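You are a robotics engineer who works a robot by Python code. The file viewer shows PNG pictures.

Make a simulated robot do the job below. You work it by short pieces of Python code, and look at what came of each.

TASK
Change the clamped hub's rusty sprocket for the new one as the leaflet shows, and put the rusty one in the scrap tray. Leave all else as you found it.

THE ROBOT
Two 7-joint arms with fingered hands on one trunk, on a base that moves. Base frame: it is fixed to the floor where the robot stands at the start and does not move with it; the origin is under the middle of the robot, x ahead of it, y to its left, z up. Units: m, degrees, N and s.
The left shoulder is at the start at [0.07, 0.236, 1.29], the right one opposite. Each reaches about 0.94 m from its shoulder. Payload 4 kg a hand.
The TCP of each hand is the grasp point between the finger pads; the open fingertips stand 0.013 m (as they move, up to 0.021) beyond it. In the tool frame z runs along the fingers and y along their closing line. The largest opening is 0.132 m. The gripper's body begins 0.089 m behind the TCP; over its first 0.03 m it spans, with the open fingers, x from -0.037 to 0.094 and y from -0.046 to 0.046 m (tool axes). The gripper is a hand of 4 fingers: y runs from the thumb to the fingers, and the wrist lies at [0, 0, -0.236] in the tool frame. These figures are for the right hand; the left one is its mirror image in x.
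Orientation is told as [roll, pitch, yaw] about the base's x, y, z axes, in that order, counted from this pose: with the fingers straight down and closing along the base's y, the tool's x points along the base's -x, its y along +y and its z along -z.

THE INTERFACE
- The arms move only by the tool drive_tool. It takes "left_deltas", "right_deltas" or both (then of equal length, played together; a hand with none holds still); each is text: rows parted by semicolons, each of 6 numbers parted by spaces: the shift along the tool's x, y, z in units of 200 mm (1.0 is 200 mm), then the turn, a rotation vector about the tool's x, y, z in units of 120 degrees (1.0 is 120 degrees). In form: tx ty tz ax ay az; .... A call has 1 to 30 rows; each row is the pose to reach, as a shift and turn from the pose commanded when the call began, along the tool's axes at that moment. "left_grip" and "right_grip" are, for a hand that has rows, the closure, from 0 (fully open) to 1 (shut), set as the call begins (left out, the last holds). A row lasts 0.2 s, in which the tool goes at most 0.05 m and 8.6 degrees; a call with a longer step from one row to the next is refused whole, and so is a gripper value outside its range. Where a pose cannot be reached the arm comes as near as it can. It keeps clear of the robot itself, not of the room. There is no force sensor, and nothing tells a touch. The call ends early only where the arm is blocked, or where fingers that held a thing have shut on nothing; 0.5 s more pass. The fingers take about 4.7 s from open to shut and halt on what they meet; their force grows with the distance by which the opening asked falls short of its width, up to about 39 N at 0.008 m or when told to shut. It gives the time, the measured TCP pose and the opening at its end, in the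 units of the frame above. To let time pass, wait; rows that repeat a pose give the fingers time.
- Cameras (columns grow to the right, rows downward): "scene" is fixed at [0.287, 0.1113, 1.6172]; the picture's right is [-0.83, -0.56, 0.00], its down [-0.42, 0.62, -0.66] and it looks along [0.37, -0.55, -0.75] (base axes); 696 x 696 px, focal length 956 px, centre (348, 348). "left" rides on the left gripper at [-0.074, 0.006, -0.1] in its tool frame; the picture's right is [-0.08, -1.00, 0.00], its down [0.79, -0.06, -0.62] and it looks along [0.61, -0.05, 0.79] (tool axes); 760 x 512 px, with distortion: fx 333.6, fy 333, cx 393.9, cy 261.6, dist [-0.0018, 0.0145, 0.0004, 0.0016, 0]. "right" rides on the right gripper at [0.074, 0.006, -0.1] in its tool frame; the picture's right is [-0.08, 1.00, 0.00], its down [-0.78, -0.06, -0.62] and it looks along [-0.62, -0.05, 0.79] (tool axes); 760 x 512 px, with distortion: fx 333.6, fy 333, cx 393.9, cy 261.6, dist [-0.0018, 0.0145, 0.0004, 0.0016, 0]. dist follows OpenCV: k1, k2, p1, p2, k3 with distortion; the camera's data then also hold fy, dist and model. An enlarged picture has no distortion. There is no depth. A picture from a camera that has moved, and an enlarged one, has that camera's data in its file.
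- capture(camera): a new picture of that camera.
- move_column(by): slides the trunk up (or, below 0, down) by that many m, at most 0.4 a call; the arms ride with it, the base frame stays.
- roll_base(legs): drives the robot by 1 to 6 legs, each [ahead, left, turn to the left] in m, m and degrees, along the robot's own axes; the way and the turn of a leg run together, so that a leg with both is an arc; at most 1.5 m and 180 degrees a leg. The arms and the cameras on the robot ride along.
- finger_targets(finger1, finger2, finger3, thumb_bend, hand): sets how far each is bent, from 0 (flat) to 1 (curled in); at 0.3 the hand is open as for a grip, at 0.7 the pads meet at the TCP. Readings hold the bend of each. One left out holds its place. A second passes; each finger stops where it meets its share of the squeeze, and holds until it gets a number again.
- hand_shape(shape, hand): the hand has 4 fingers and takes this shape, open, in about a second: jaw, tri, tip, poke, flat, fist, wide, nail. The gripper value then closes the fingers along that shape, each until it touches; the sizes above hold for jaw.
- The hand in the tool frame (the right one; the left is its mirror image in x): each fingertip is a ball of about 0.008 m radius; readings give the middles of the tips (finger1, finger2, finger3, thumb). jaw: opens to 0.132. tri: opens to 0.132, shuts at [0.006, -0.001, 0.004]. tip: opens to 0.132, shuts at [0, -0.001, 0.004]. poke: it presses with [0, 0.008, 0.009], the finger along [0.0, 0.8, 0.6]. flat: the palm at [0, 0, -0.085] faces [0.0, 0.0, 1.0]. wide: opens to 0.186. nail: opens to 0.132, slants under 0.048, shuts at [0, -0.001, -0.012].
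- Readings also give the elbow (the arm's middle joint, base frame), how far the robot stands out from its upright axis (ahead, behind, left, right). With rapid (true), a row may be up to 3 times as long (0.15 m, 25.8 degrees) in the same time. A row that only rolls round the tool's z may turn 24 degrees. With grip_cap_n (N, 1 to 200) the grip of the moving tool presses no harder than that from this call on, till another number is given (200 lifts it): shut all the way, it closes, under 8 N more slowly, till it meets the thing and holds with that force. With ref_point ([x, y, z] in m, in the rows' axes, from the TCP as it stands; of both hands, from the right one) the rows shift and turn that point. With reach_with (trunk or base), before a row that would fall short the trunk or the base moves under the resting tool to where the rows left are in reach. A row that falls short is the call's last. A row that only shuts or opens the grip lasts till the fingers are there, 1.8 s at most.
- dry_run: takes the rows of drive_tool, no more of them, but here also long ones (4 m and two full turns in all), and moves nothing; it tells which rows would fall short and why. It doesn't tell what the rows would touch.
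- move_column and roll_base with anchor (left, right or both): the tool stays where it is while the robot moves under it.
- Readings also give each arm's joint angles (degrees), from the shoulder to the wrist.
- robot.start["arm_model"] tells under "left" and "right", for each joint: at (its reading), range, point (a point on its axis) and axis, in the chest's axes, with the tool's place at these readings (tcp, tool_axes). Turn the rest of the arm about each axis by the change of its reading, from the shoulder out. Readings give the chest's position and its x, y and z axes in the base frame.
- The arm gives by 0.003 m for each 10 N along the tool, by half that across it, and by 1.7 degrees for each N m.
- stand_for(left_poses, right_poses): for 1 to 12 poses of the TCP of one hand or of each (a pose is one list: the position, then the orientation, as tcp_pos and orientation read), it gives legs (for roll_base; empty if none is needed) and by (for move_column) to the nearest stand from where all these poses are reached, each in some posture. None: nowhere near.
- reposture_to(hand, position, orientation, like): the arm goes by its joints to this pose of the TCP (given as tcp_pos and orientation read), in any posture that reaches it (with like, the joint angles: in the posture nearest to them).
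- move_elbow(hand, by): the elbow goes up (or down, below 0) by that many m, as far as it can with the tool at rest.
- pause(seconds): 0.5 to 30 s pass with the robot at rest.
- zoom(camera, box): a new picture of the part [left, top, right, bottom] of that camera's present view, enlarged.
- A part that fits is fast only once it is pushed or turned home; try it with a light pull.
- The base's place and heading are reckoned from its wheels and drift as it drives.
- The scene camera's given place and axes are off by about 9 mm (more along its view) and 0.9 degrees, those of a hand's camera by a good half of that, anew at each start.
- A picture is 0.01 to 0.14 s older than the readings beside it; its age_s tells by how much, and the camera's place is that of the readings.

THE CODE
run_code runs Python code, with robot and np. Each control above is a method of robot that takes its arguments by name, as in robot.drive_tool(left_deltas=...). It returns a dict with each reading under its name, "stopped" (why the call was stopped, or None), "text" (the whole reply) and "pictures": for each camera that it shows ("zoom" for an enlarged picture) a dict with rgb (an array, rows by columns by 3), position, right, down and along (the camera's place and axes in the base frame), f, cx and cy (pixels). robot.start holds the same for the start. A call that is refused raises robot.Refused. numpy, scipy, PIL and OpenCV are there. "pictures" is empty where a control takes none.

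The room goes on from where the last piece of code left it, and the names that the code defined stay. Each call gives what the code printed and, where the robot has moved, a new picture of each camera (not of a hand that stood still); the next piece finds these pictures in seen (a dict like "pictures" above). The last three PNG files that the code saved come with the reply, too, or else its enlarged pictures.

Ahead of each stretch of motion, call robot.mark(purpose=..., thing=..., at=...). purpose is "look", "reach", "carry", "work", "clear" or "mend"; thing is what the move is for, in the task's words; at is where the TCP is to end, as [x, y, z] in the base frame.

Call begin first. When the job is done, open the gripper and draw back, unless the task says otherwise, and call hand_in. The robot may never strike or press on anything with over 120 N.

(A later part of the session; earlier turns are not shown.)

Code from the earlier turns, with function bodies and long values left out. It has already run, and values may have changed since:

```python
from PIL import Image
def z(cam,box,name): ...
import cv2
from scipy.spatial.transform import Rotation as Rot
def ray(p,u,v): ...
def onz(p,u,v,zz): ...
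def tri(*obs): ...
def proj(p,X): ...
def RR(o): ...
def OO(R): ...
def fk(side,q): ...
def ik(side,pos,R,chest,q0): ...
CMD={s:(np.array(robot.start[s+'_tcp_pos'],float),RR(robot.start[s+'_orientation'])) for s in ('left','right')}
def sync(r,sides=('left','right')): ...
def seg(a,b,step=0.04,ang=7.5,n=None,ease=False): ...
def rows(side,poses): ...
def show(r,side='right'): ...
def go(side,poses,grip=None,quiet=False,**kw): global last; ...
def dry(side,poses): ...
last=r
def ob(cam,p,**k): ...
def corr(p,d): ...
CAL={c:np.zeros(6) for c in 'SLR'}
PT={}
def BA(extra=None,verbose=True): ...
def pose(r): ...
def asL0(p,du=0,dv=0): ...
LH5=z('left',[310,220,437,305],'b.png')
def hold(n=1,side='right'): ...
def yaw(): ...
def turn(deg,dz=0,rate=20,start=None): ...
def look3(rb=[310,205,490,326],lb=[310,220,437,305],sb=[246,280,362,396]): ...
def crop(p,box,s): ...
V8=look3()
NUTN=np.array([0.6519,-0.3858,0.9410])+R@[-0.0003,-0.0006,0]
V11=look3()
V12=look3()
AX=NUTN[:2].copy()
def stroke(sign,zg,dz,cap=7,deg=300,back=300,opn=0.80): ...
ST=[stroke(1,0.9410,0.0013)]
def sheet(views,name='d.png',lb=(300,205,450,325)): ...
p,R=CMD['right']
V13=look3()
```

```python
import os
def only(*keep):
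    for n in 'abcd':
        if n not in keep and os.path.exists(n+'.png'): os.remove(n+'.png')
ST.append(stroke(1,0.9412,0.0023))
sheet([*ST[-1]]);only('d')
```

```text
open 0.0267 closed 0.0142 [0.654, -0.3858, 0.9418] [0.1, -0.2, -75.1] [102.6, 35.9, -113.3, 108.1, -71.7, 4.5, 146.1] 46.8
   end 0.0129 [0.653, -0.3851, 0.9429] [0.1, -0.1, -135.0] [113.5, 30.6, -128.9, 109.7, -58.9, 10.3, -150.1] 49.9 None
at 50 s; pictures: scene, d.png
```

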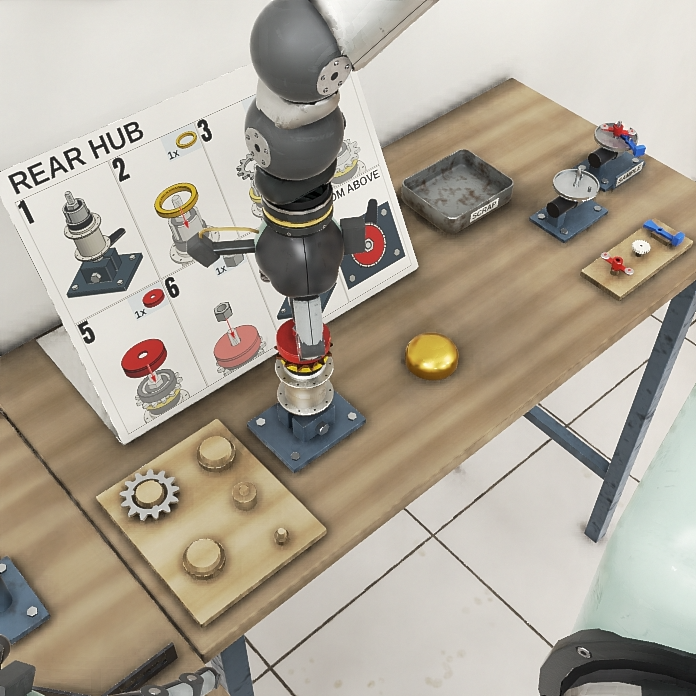

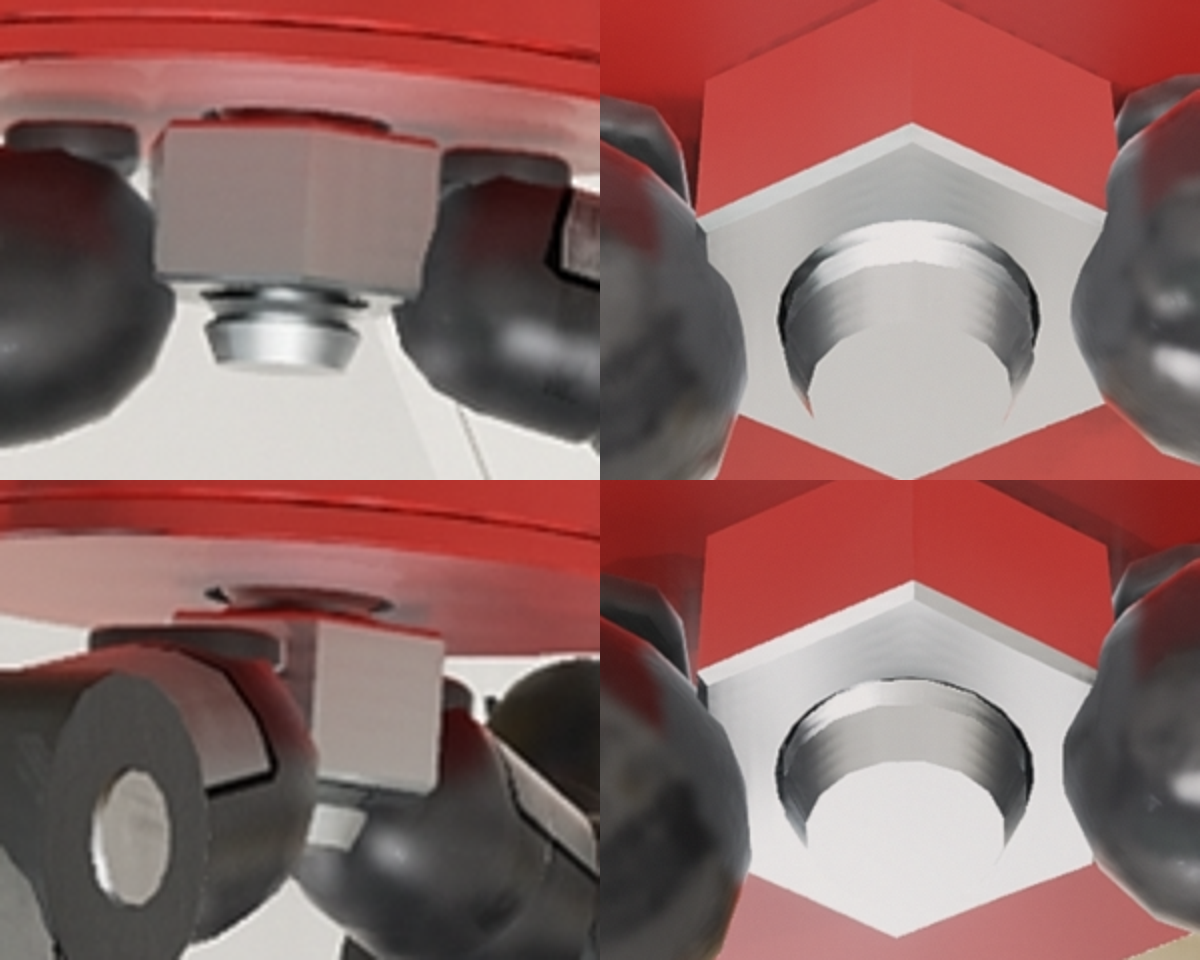

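```python
def match(ref,box,img,m=(8,8),dv=0):
    l,t,rr,b=box
    T=ref[t:b,l:rr].astype(np.float32)
    t0=max(0,t-m[1]+dv);I=img[t0:b+m[1]+dv,l-m[0]:rr+m[0]].astype(np.float32)
    M=cv2.matchTemplate(I,T,cv2.TM_CCOEFF_NORMED);j,i=np.unravel_index(M.argmax(),M.shape)
    def sub(a,b,c): return 0.5*(a-c)/(a-2*b+c)
    di=sub(*M[j,i-1:i+2]) if 0<i<M.shape[1]-1 else 0; dj=sub(*M[j-1:j+2,i]) if 0<j<M.shape[0]-1 else 0
    return i+di-m[0],j+dj+t0-t,M.max()
def nuth(V):
    a=match(V12[1]['rgb'],(260,100,500,200),V[1]['rgb'])
    b=match(ST[1][1][1]['rgb'],(380,237,413,252),V[1]['rgb'],m=(4,36),dv=26)
    return round((b[1]-a[1])*0.25+2.15,2),round(float(b[2]),2)
print([nuth(v) for v in (V12,ST[0][1],V13,ST[1][1])])
ST.append(stroke(1,0.9412,0.0021))
print(nuth(ST[-1][1]))
sheet([*ST[-1]]);only('d')
```

```text
[(np.float64(0.54), 0.59), (np.float64(1.24), 0.84), (np.float64(1.2), 0.85), (np.float64(2.12), 1.0)]
open 0.0266 closed 0.0136 [0.6529, -0.3847, 0.9397] [-0.1, -0.2, -75.1] [101.6, 35.9, -112.1, 107.8, -72.7, 4.3, 145.7] 55.6
   end 0.0124 [0.6523, -0.3864, 0.9425] [-0.1, 0.0, -135.2] [112.8, 31.2, -128.1, 109.6, -59.5, 10.0, -150.2] 59.2 None
(np.float64(2.85), 0.84)
at 59 s; pictures: scene, d.png
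```

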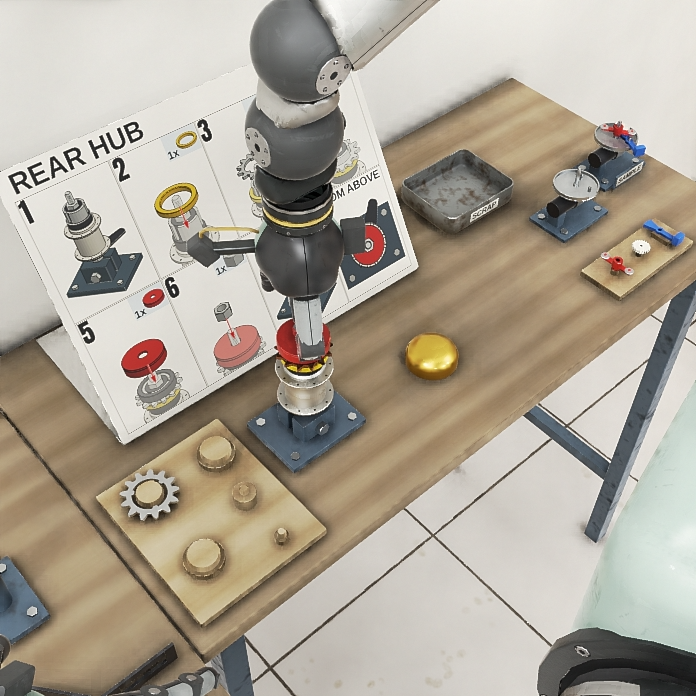

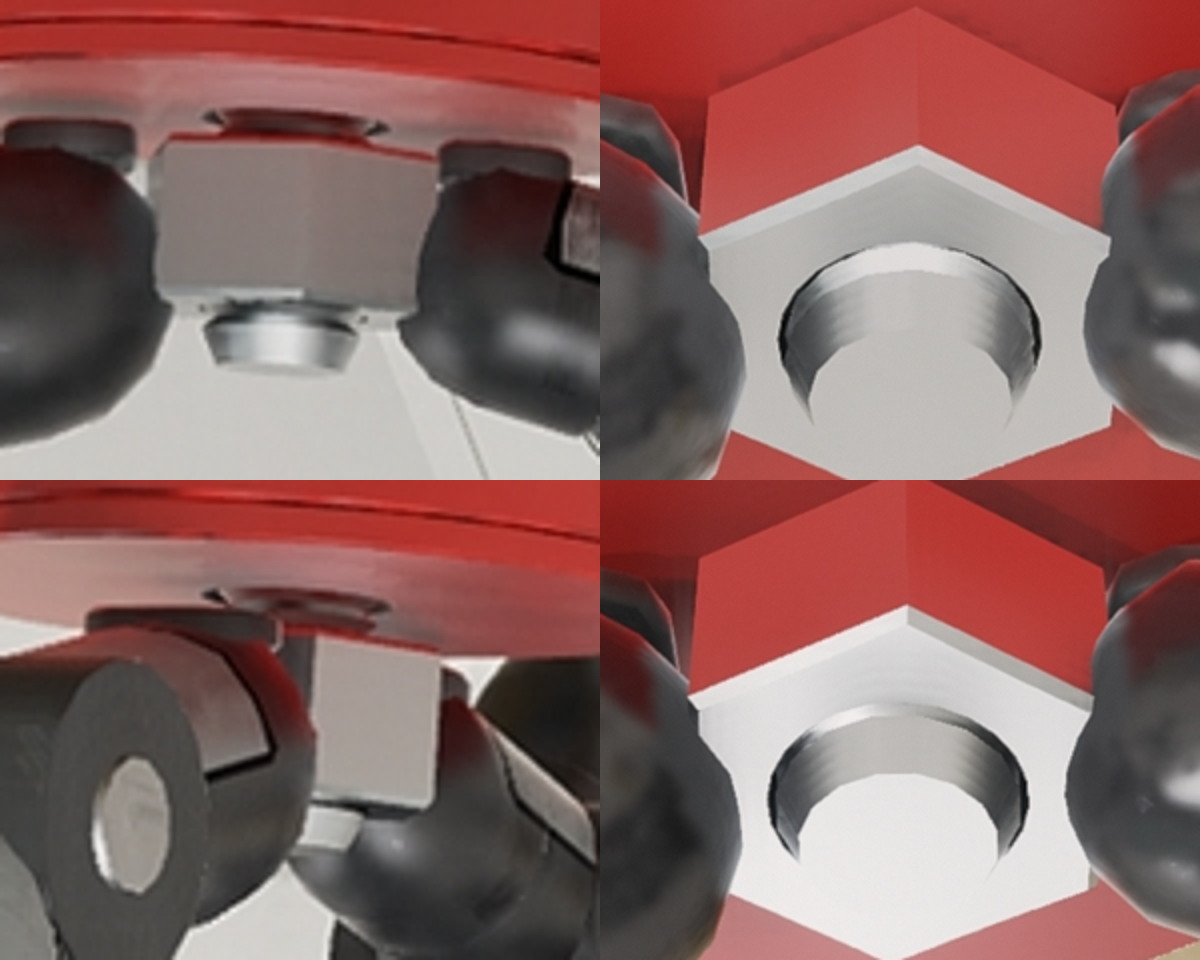

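```python
H=2.9
def unscrew(n):
    global H
    for i in range(n):
        s=stroke(1,0.9412+(H-2.3)/1000,0.0023,cap=8);ST.append(s)
        if s is None or s[1] is None: print('odd');break
        h,q=nuth(s[1]);print('height',h,q);d=h-H;H=h
        if d>1.25 or d<0.5 or last['stopped']: break
    sheet([*ST[-1]],lb=(300,215,450,335));only('d')
unscrew(3)
```

```text
open 0.0265 closed 0.0133 [0.6519, -0.3836, 0.9413] [-0.3, 0.1, -75.3] [101.8, 35.8, -112.6, 107.6, -72.3, 4.6, 145.7] 65.8
   end 0.0119 [0.6523, -0.3847, 0.944] [0.1, 0.1, -135.0] [113.1, 31.1, -128.1, 109.7, -59.4, 10.1, -150.2] 68.9 None
height 5.83 0.57
at 69 s; pictures: scene, d.png
```

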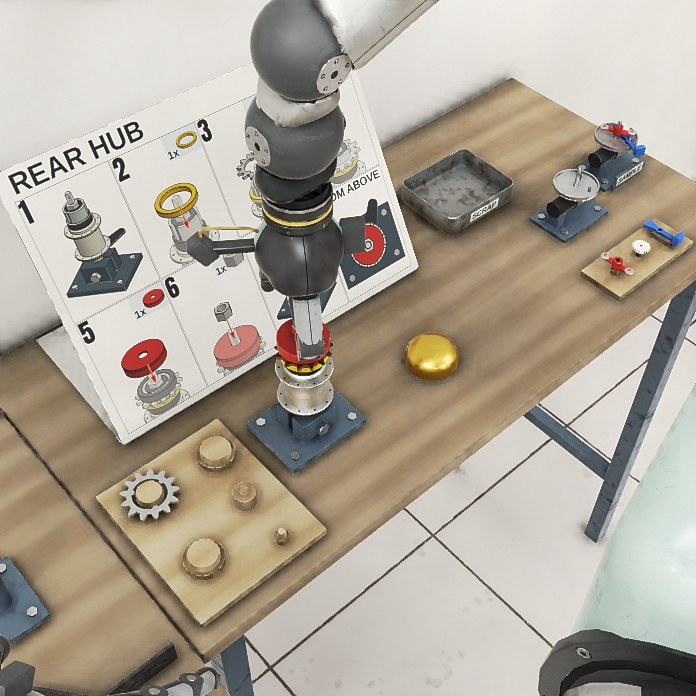

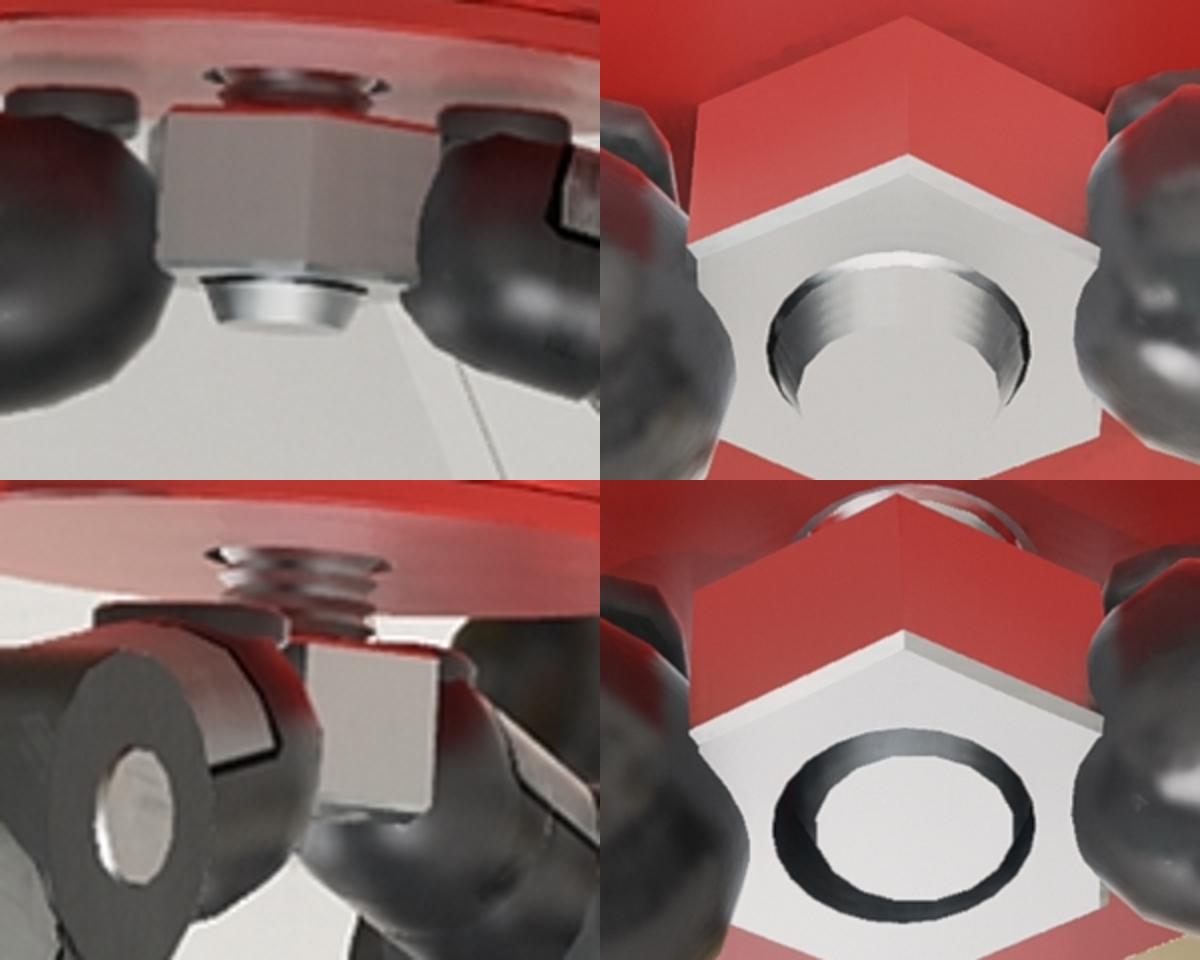

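```python
from scipy.interpolate import PchipInterpolator
def path(wps,n):
    # wps: list of (t,x,y,z,yaw); starts at current command
    W=np.array(wps,float);f=PchipInterpolator(W[:,0],W[:,1:])
    return [(v[:3],RR([0,0,v[3]])) for v in f(np.linspace(W[0,0],W[-1,0],n+1)[1:])]
def chk(P):
    Q=[CMD['right']]+P
    return max(np.linalg.norm(a[0]-b[0]) for a,b in zip(Q,Q[1:])).round(3),max(np.degrees(Rot.from_matrix(a[1].T@b[1]).magnitude()) for a,b in zip(Q,Q[1:])).round(1)
OFF=np.r_[AX-PT['axle'][:2],0]
PN=PT['pnut']+OFF
p=CMD['right'][0]
P=path([(0,*p,224.6),(2,p[0],p[1],p[2]+0.010,221),(4,p[0],p[1],p[2]+0.028,208),(8,p[0]-0.02,p[1]+0.04,0.975,176),(13,PN[0],PN[1],0.90,146),(16,PN[0],PN[1],0.845,145),(18,PN[0],PN[1],0.828,145)],18)
print(chk(P))
robot.mark(purpose='carry',thing='hub nut',at=[PN[0],PN[1],0.811])
r=go('right',P,grip_cap_n=10)
V14=look3(lb=[295,95,422,180],sb=[224,460,340,576])
```

```text
(np.float64(0.032), np.float64(8.4))
t 72.9 stopped None pos [0.588, -0.2547, 0.8287] ori [-0.1, -0.1, 145.4] open 0.012 
  bend [0.27, 0.72, 0.27, 0.55] tips [[0.0231, 0.0773, 0.0038], [0.0004, 0.0125, -0.0111], [-0.0231, 0.0778, 0.0038], [0.0001, -0.0169, -0.0122]] 
  q [91.7, 14.0, -120.3, 104.5, -60.3, -5.8, -56.9] cmd [ 0.5865 -0.255   0.828 ] [  0.   0. 145.] chest [0.1599, -0.2053, 1.2906]
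at 73 s; pictures: scene, right, a.png, b.png, c.png
```

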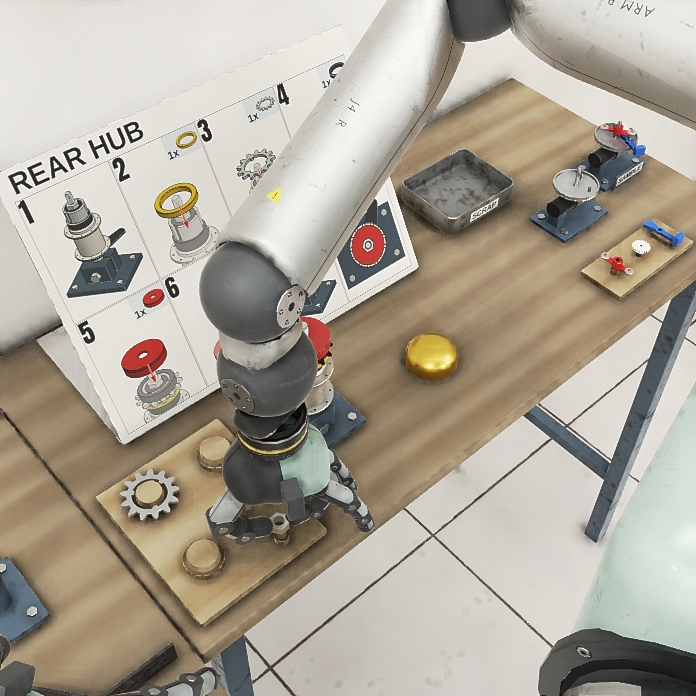

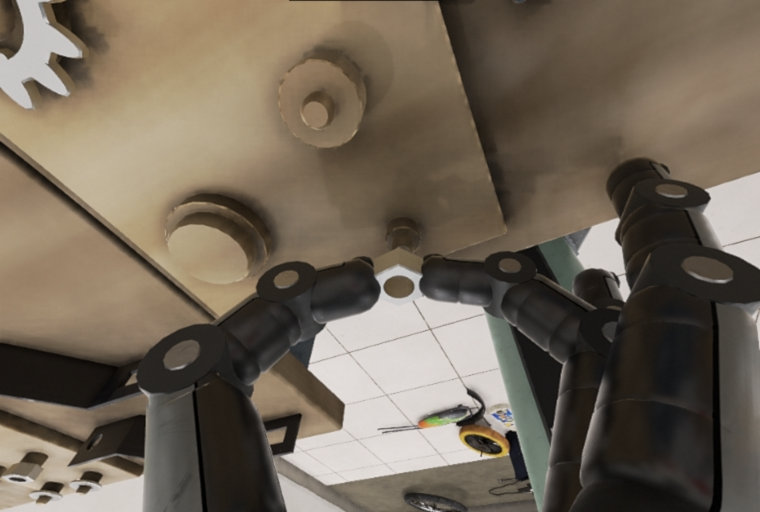

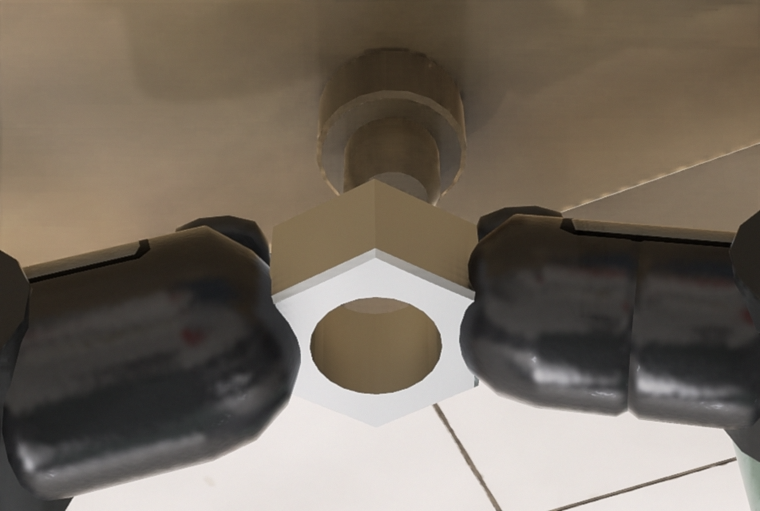

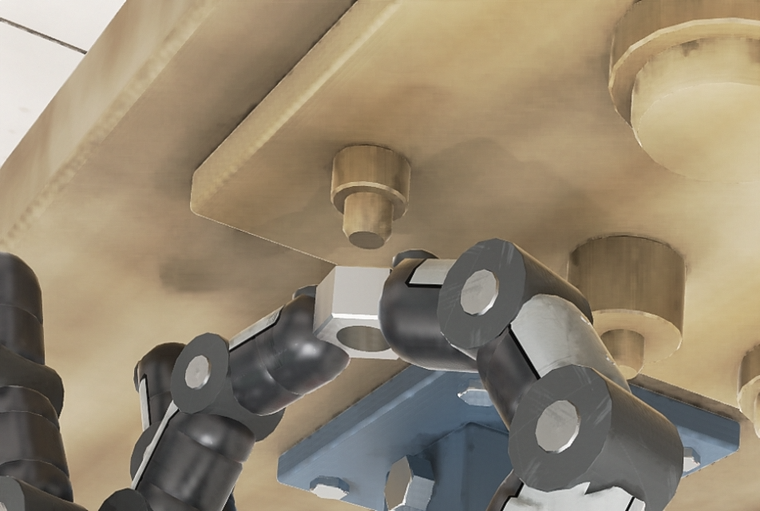

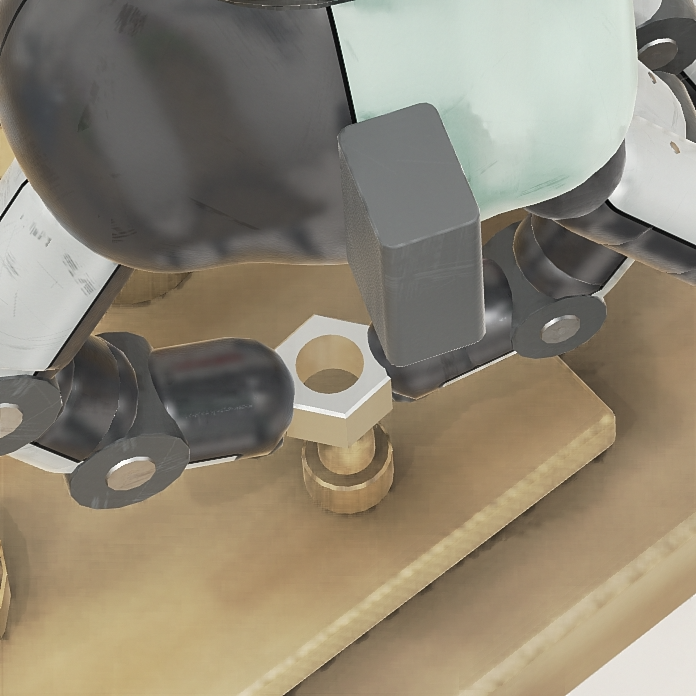

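```python
def cams(V): return corr(V[0],CAL['R']),corr(asL0(V[1],-1.5,-0.3),CAL['L']),corr(V[2],CAL['S'])
def reg(q,uv,X):
    o,d=ray(q,*uv);e=(np.eye(3)-np.outer(d,d))@(X-o);q=dict(q);q['position']=o+e;return q
def rel(V,ref,obj):
    C=cams(V)
    X,e=tri(*[(c,*uv) for c,uv in zip(C,ref) if uv is not None])
    Y,e2=tri(*[(reg(c,uv,X),*w) for c,uv,w in zip(C,ref,obj) if uv is not None and w is not None])
    print('ref',X,np.round(e,4),'obj',Y,np.round(e2,4),'ref-obj mm',((X-Y)*1000).round(2))
    return X-Y
d=rel(V14,[(391.5,148),(369.5,202),(347.5,455)],[(376,345.5),(365,339),(330,363.5)])
C=cams(V14)
print(tri((C[1],369.5,202),(C[2],347.5,455)),PT['pnut'])
print(proj(C[0],PT['pcap']),proj(corr(seen['right'],CAL['R']),PT['pcap']))
RW14=seen['right']
```

```text
ref [ 0.5864 -0.2544  0.8163] [0.0008 0.0008 0.0008] obj [ 0.5874 -0.2533  0.8439] [0.0002 0.0004 0.0004] ref-obj mm [ -1.06  -1.04 -27.63]
(array([ 0.5863, -0.2533,  0.817 ]), [0.000586689013131976, 0.0005866890131321146]) [ 0.5872 -0.2546  0.8219]
[   8.9652 -408.2821] [312.0251 108.3307]
at 73 s; pictures: none, as the robot has not moved
```

```python
p,R=CMD['right']
Rt=R@Rot.from_euler('x',-3,degrees=True).as_matrix()
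piv=np.array([0,0,-0.006])
pt=p+[-0.00106,-0.00104,0]+R@piv-Rt@piv
NPEG=(np.r_[pt[:2],0.8103],Rt)
P=seg(CMD['right'],(pt-[0,0,0.006],Rt),n=2)
P+=seg(P[-1],NPEG,n=4)
r=go('right',P)
V15=look3(lb=[295,95,422,180],sb=[224,460,340,576])
```

```text
t 74.3 stopped None pos [0.5868, -0.2565, 0.8126] ori [3.0, 0.2, 145.0] open 0.0126 
  bend [0.27, 0.73, 0.27, 0.55] tips [[0.0231, 0.0773, 0.0038], [0.0004, 0.0125, -0.0111], [-0.0231, 0.0778, 0.0038], [-0.0004, -0.0156, -0.0125]] 
  q [89.8, 11.1, -121.3, 100.3, -61.6, -4.1, -57.2] cmd [ 0.5852 -0.2563  0.8103] [  3.   0. 145.] chest [0.1597, -0.2054, 1.2907]
at 74 s; pictures: scene, right, a.png, b.png, c.png
```

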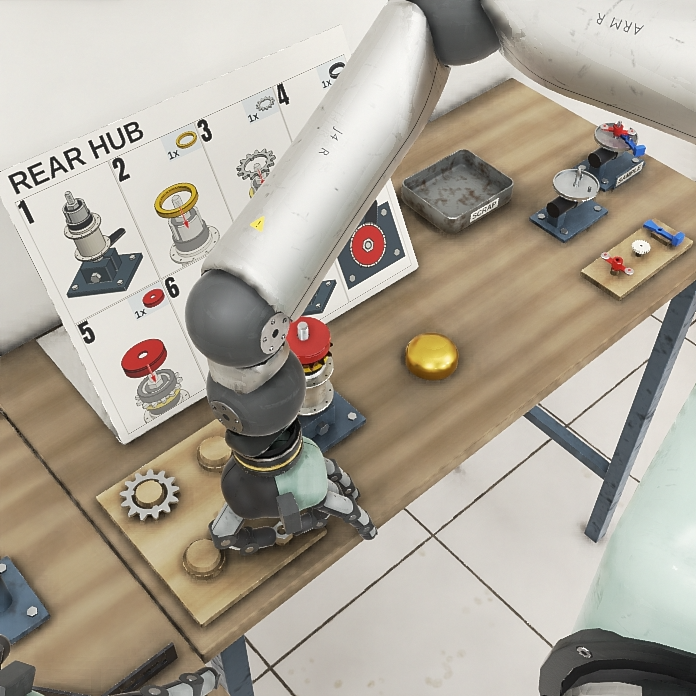

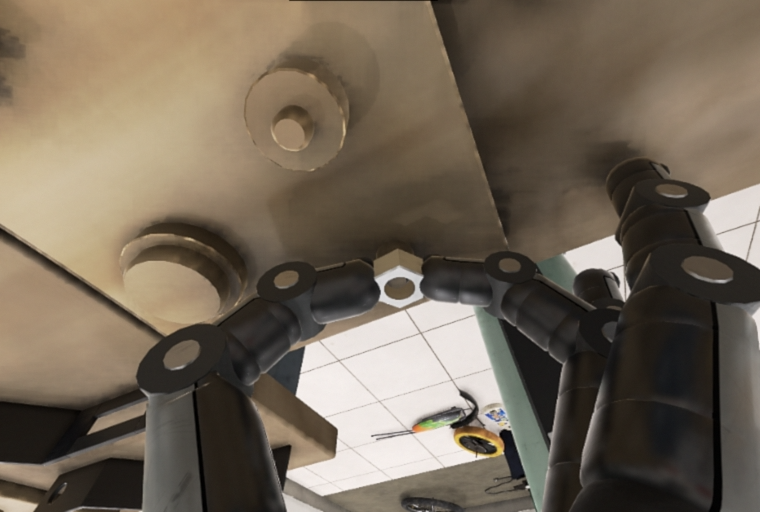

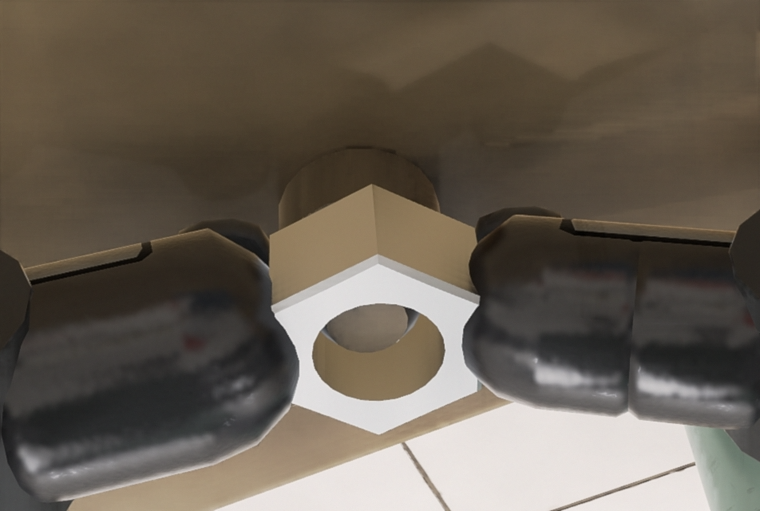

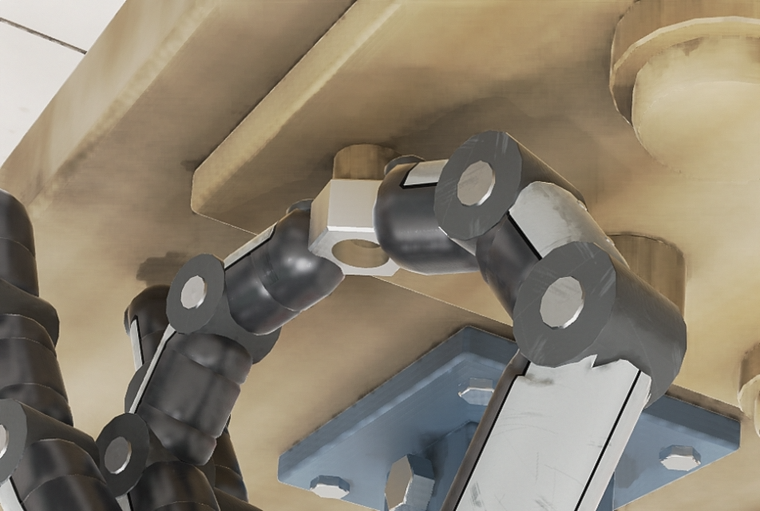

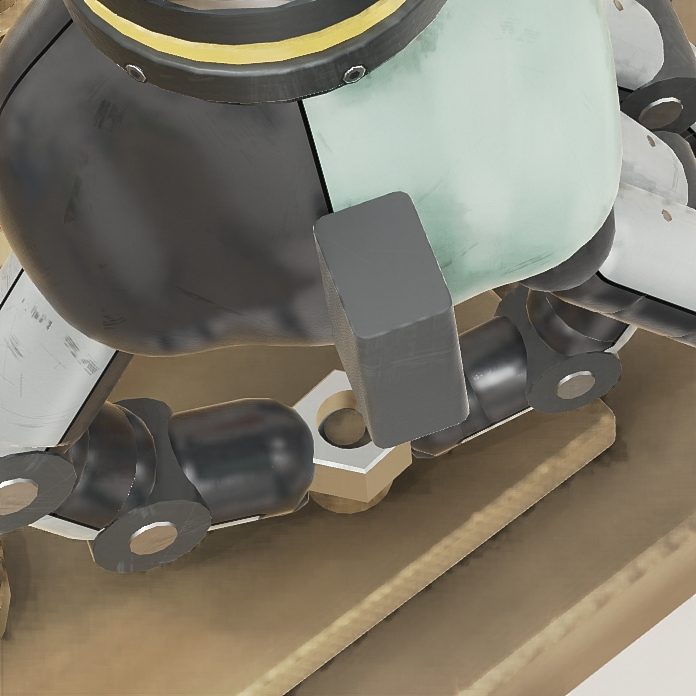

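```python
p,R=CMD['right']
robot.mark(purpose='clear',thing='hub nut',at=[p[0],p[1],0.90])
P=hold(1)+seg(CMD['right'],(p+[0,0,0.02],R),n=2)
P+=seg(P[-1],(p+[0,0,0.09],RR([0,0,145])),n=3)
r=go('right',P,grip=0.80,grip_cap_n=20)
robot.mark(purpose='reach',thing='red cap',at=[*AX,0.9425])
r=robot.hand_shape(shape='jaw',hand='right');show(r)
p=CMD['right'][0]
P=path([(0,*p,145),(3,p[0]+0.003,p[1]-0.006,0.975,143),(6,p[0]+0.04,p[1]-0.08,0.992,132),(9,*AX,0.985,125),(12,*AX,0.962,125)],12)
print(chk(P))
r=go('right',P,grip=0.47)
V16=look3(rb=[270,160,530,335])
```

```text
t 77.0 stopped None pos [0.5843, -0.2573, 0.901] ori [0.0, 0.0, 145.0] open 0.0273 
  bend [0.04, 0.67, 0.04, 0.51] tips [[0.0229, 0.0982, -0.0076], [0.0005, 0.0229, -0.0107], [-0.0227, 0.0989, -0.0082], [0.0, -0.0232, -0.0134]] 
  q [98.6, 17.0, -114.7, 111.6, -66.3, -0.5, -52.2] cmd [ 0.5852 -0.2563  0.9003] [  0.   0. 145.] chest [0.1595, -0.2057, 1.2906]
t 77.9 stopped None pos [0.5843, -0.257, 0.9005] ori [0.1, 0.0, 145.0] open 0.1308 
  bend [0.29, 0.31, 0.29, 0.31] tips [[0.0229, 0.0751, 0.0043], [0.0002, 0.0728, 0.0063], [-0.023, 0.0749, 0.0046], [0.0002, -0.0718, 0.0055]] 
  q [98.5, 16.9, -114.7, 111.6, -66.3, -0.5, -52.3] cmd [ 0.5852 -0.2563  0.9003] [  0.   0. 145.] chest [0.1598, -0.2055, 1.2906]
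(np.float64(0.035), np.float64(4.4))
t 80.6 stopped None pos [0.6533, -0.3853, 0.9629] ori [0.0, -0.2, 125.3] open 0.0692 
  bend [0.49, 0.49, 0.49, 0.49] tips [[0.0229, 0.0424, 0.0045], [-0.0007, 0.0433, 0.0048], [-0.0227, 0.042, 0.0047], [-0.0006, -0.0442, 0.0049]] 
  q [109.5, 34.4, -118.9, 109.6, -68.1, 9.3, -52.5] cmd [ 0.6521 -0.3852  0.962 ] [  0.   0. 125.] chest [0.1589, -0.2061, 1.2887]
at 81 s; pictures: scene, right, a.png, b.png, c.png
```

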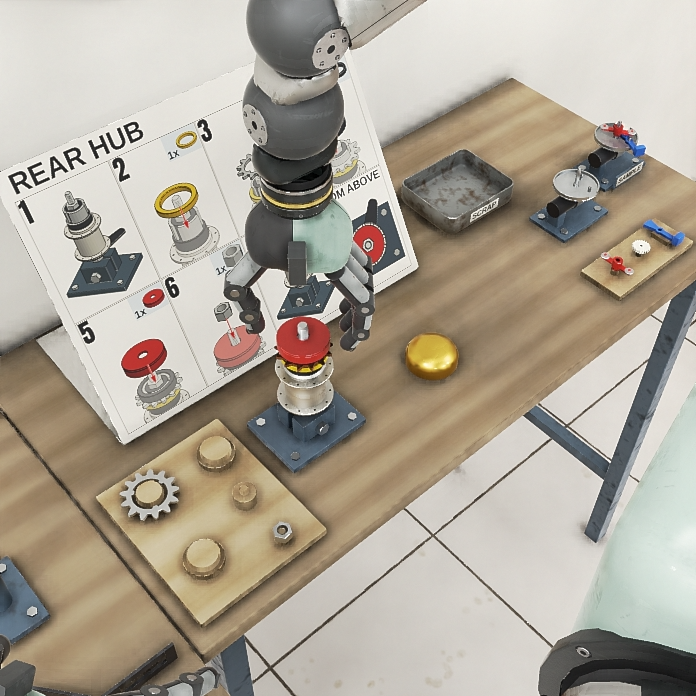

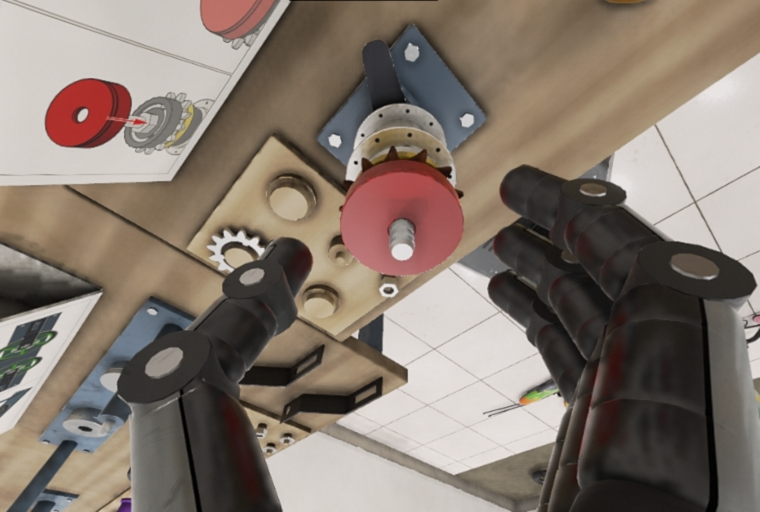

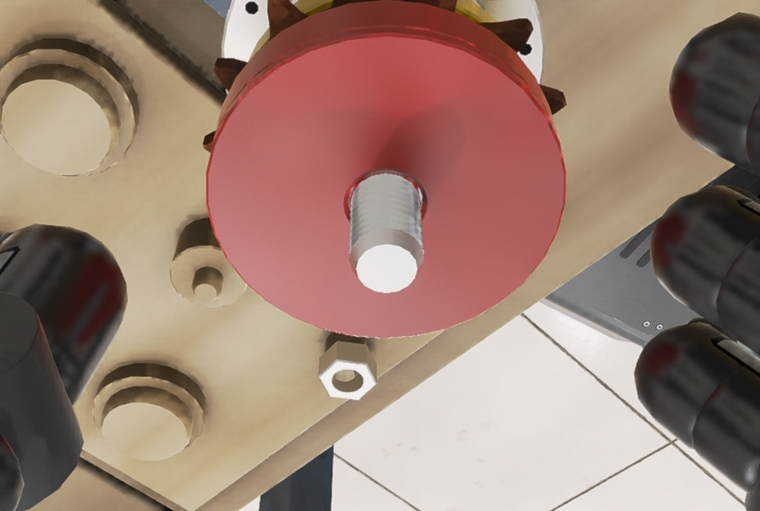

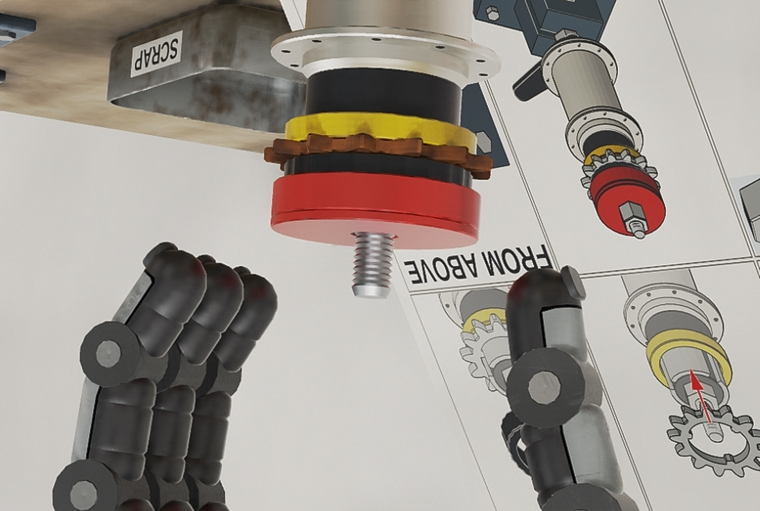

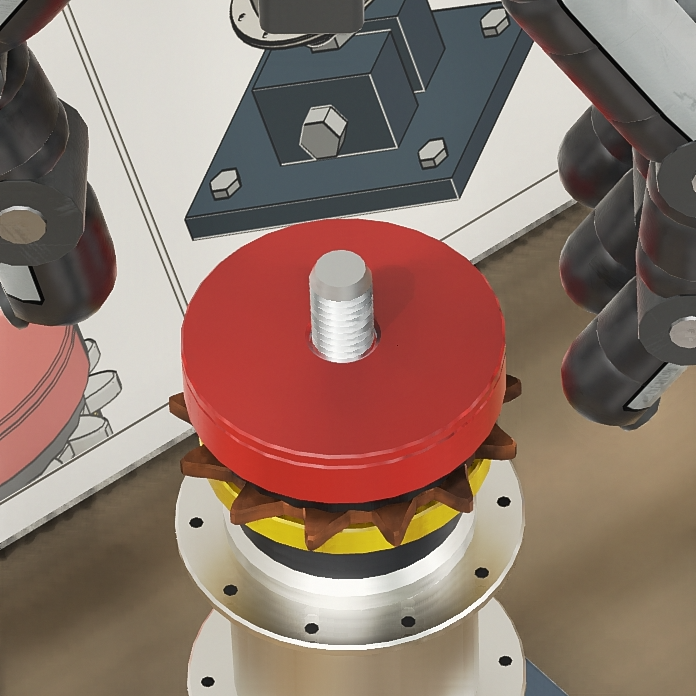

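```python
CAPG=(np.array([*AX,0.9415]),RR([0,0,125]))
r=go('right',seg(CMD['right'],CAPG,n=3),grip=0.55,quiet=True)
r=go('right',hold(2),grip=1.0,grip_cap_n=14)
V17=look3(rb=[270,160,530,335])
```

```text
t 84.0 stopped None pos [0.6542, -0.3844, 0.9428] ori [0.0, -0.1, 125.2] open 0.0396 
  bend [0.64, 0.56, 0.61, 0.56] tips [[0.0232, 0.0195, 0.0049], [-0.0004, 0.0321, 0.0054], [-0.0234, 0.0224, 0.0043], [0.0002, -0.0321, 0.0028]] 
  q [107.8, 33.8, -120.7, 108.7, -65.8, 7.4, -52.8] cmd [ 0.6521 -0.3852  0.9415] [  0.   0. 125.] chest [0.1587, -0.2061, 1.2889]
at 84 s; pictures: scene, right, a.png, b.png, c.png
```

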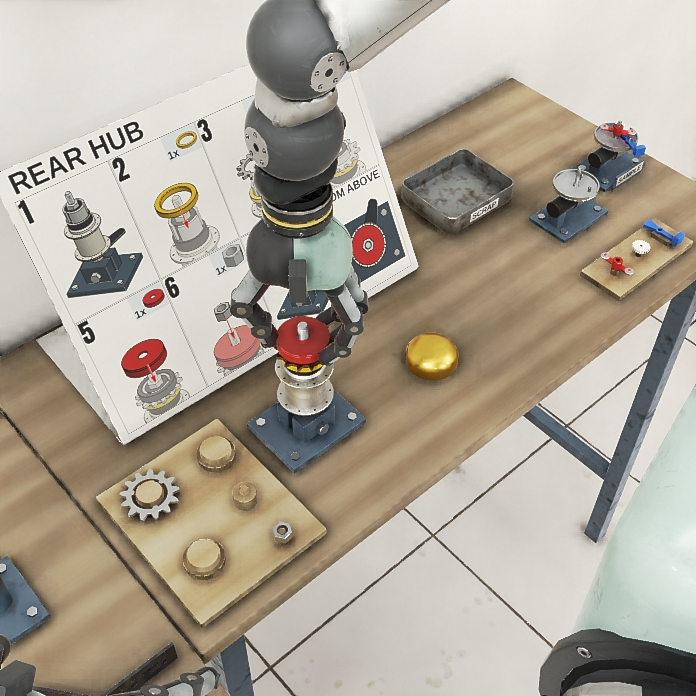

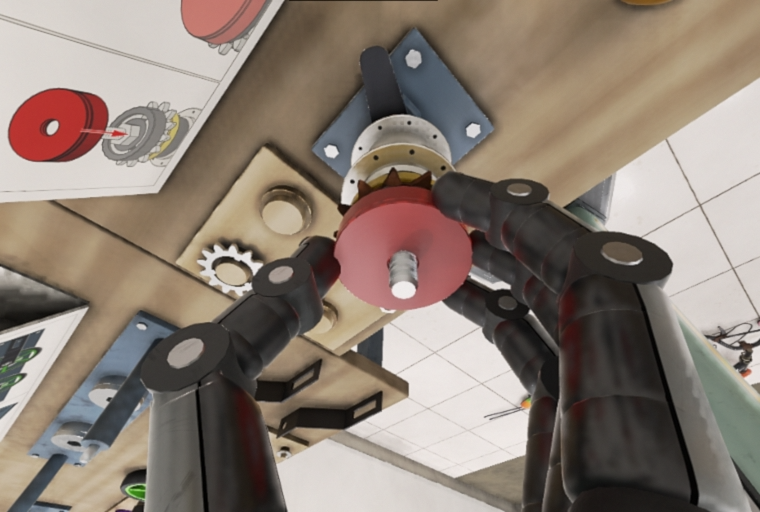

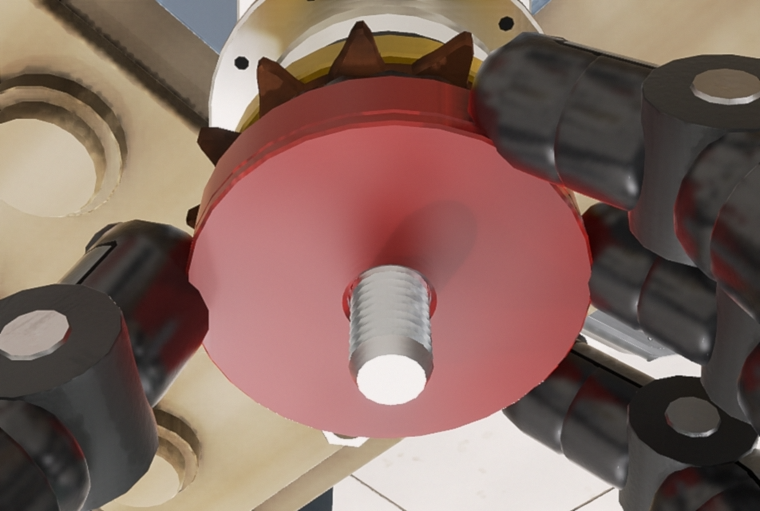

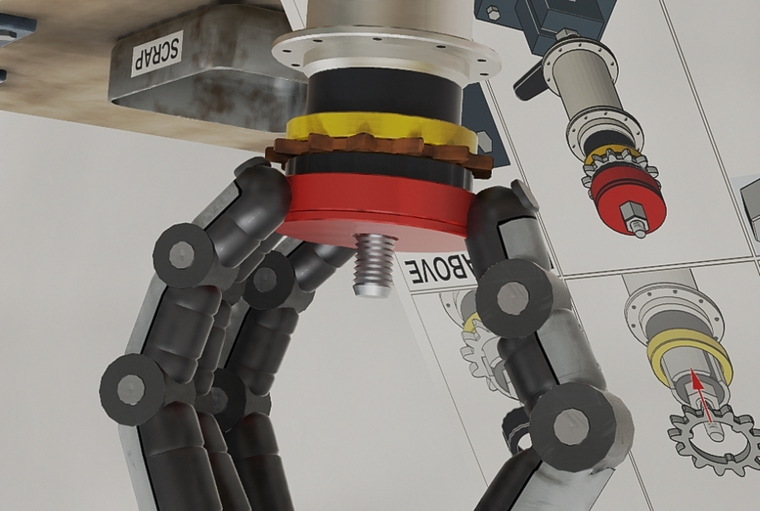

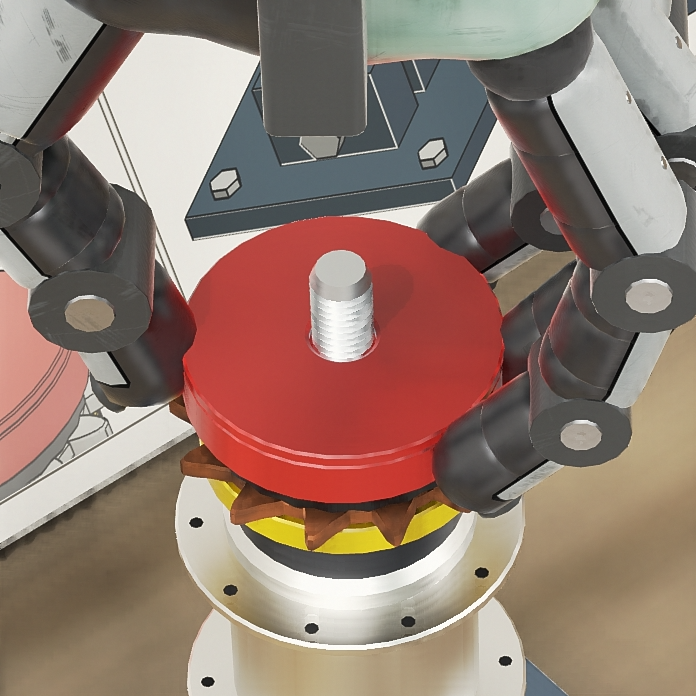

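```python
PC=PT['pcap']+OFF+[-0.0005,-0.0004,0]
robot.mark(purpose='carry',thing='red cap',at=[PC[0],PC[1],0.828])
p,R=CMD['right']
r=go('right',[(p+[0,0,h],R) for h in (0.003,0.008,0.015,0.023,0.031,0.038)])
V18=look3(rb=[270,130,530,305],lb=[310,230,437,315])
```

```text
t 85.7 stopped None pos [0.6534, -0.385, 0.9804] ori [-0.1, -0.1, 125.2] open 0.0393 
  bend [0.63, 0.56, 0.61, 0.56] tips [[0.0232, 0.0195, 0.0049], [-0.0004, 0.0321, 0.0054], [-0.0234, 0.0224, 0.0043], [0.0002, -0.0321, 0.0028]] 
  q [111.6, 34.8, -118.4, 110.3, -69.1, 11.1, -52.1] cmd [ 0.6521 -0.3852  0.9795] [  0.   0. 125.] chest [0.1585, -0.2061, 1.2889]
at 86 s; pictures: scene, right, a.png, b.png, c.png
```

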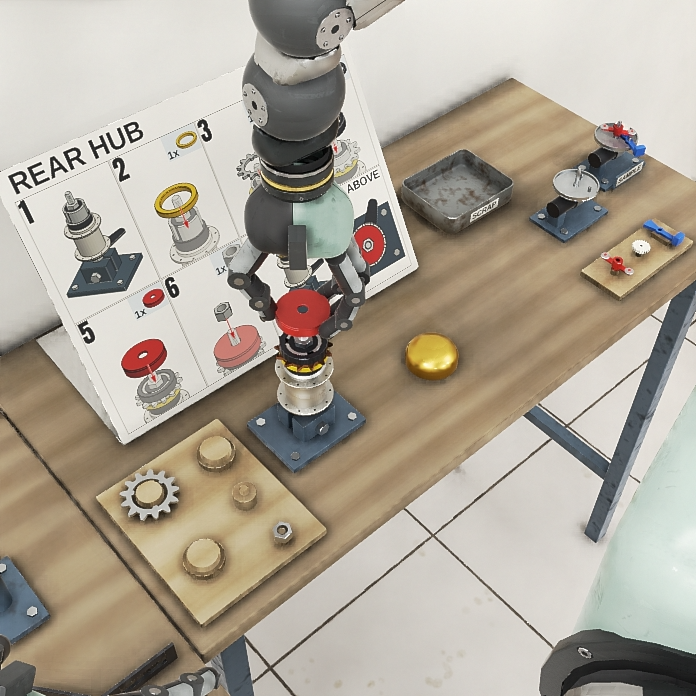

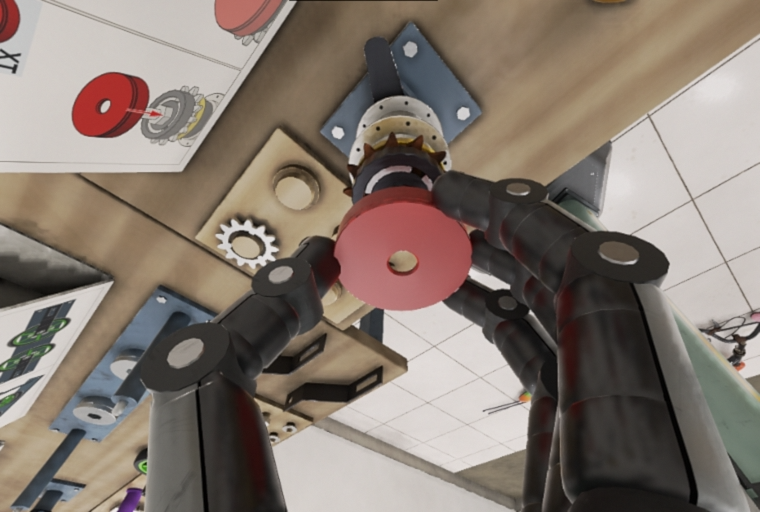

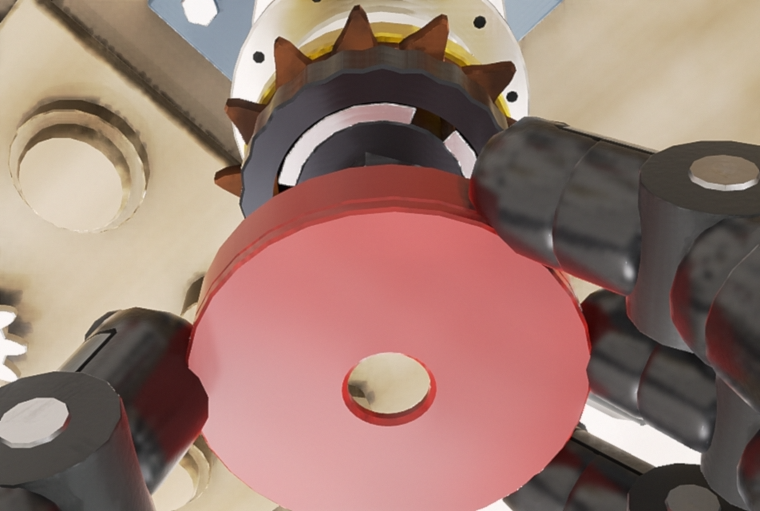

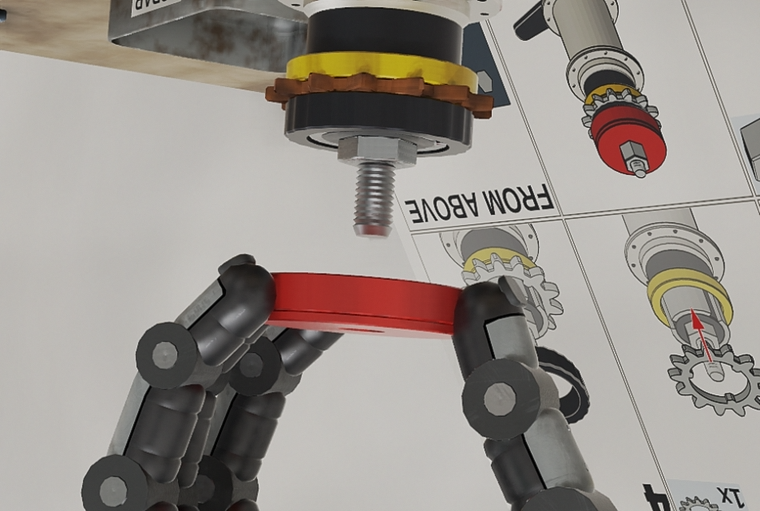

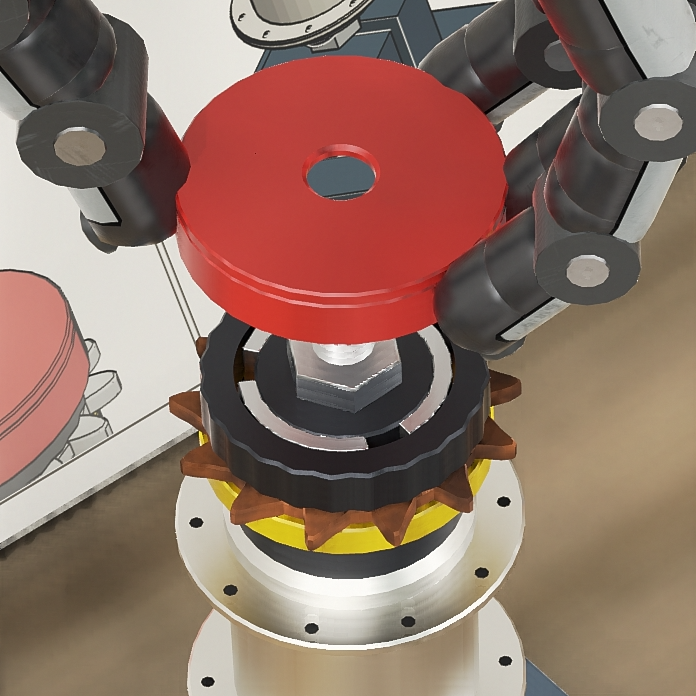

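```python
p=CMD['right'][0]
P=path([(0,*p,125),(3,p[0]-0.004,p[1]+0.055,0.978,134),(6,PC[0],PC[1]-0.004,0.935,147),(9,PC[0],PC[1],0.872,150),(11,PC[0],PC[1],0.856,150)],11)
print(chk(P))
r=go('right',P)
V19=look3(rb=[270,150,530,325],lb=[335,120,462,205],sb=[186,410,302,526])
```

```text
(np.float64(0.028), np.float64(5.1))
t 88.2 stopped None pos [0.6429, -0.2689, 0.8586] ori [-0.2, 0.3, 149.9] open 0.0393 
  bend [0.63, 0.56, 0.61, 0.56] tips [[0.0232, 0.0195, 0.0049], [-0.0002, 0.0308, 0.0053], [-0.0234, 0.0224, 0.0043], [0.0002, -0.0321, 0.0028]] 
  q [98.0, 14.2, -123.1, 98.9, -58.0, 2.7, -66.8] cmd [ 0.6421 -0.2696  0.856 ] [  0.   0. 150.] chest [0.1583, -0.2038, 1.2891]
at 88 s; pictures: scene, right, a.png, b.png, c.png
```

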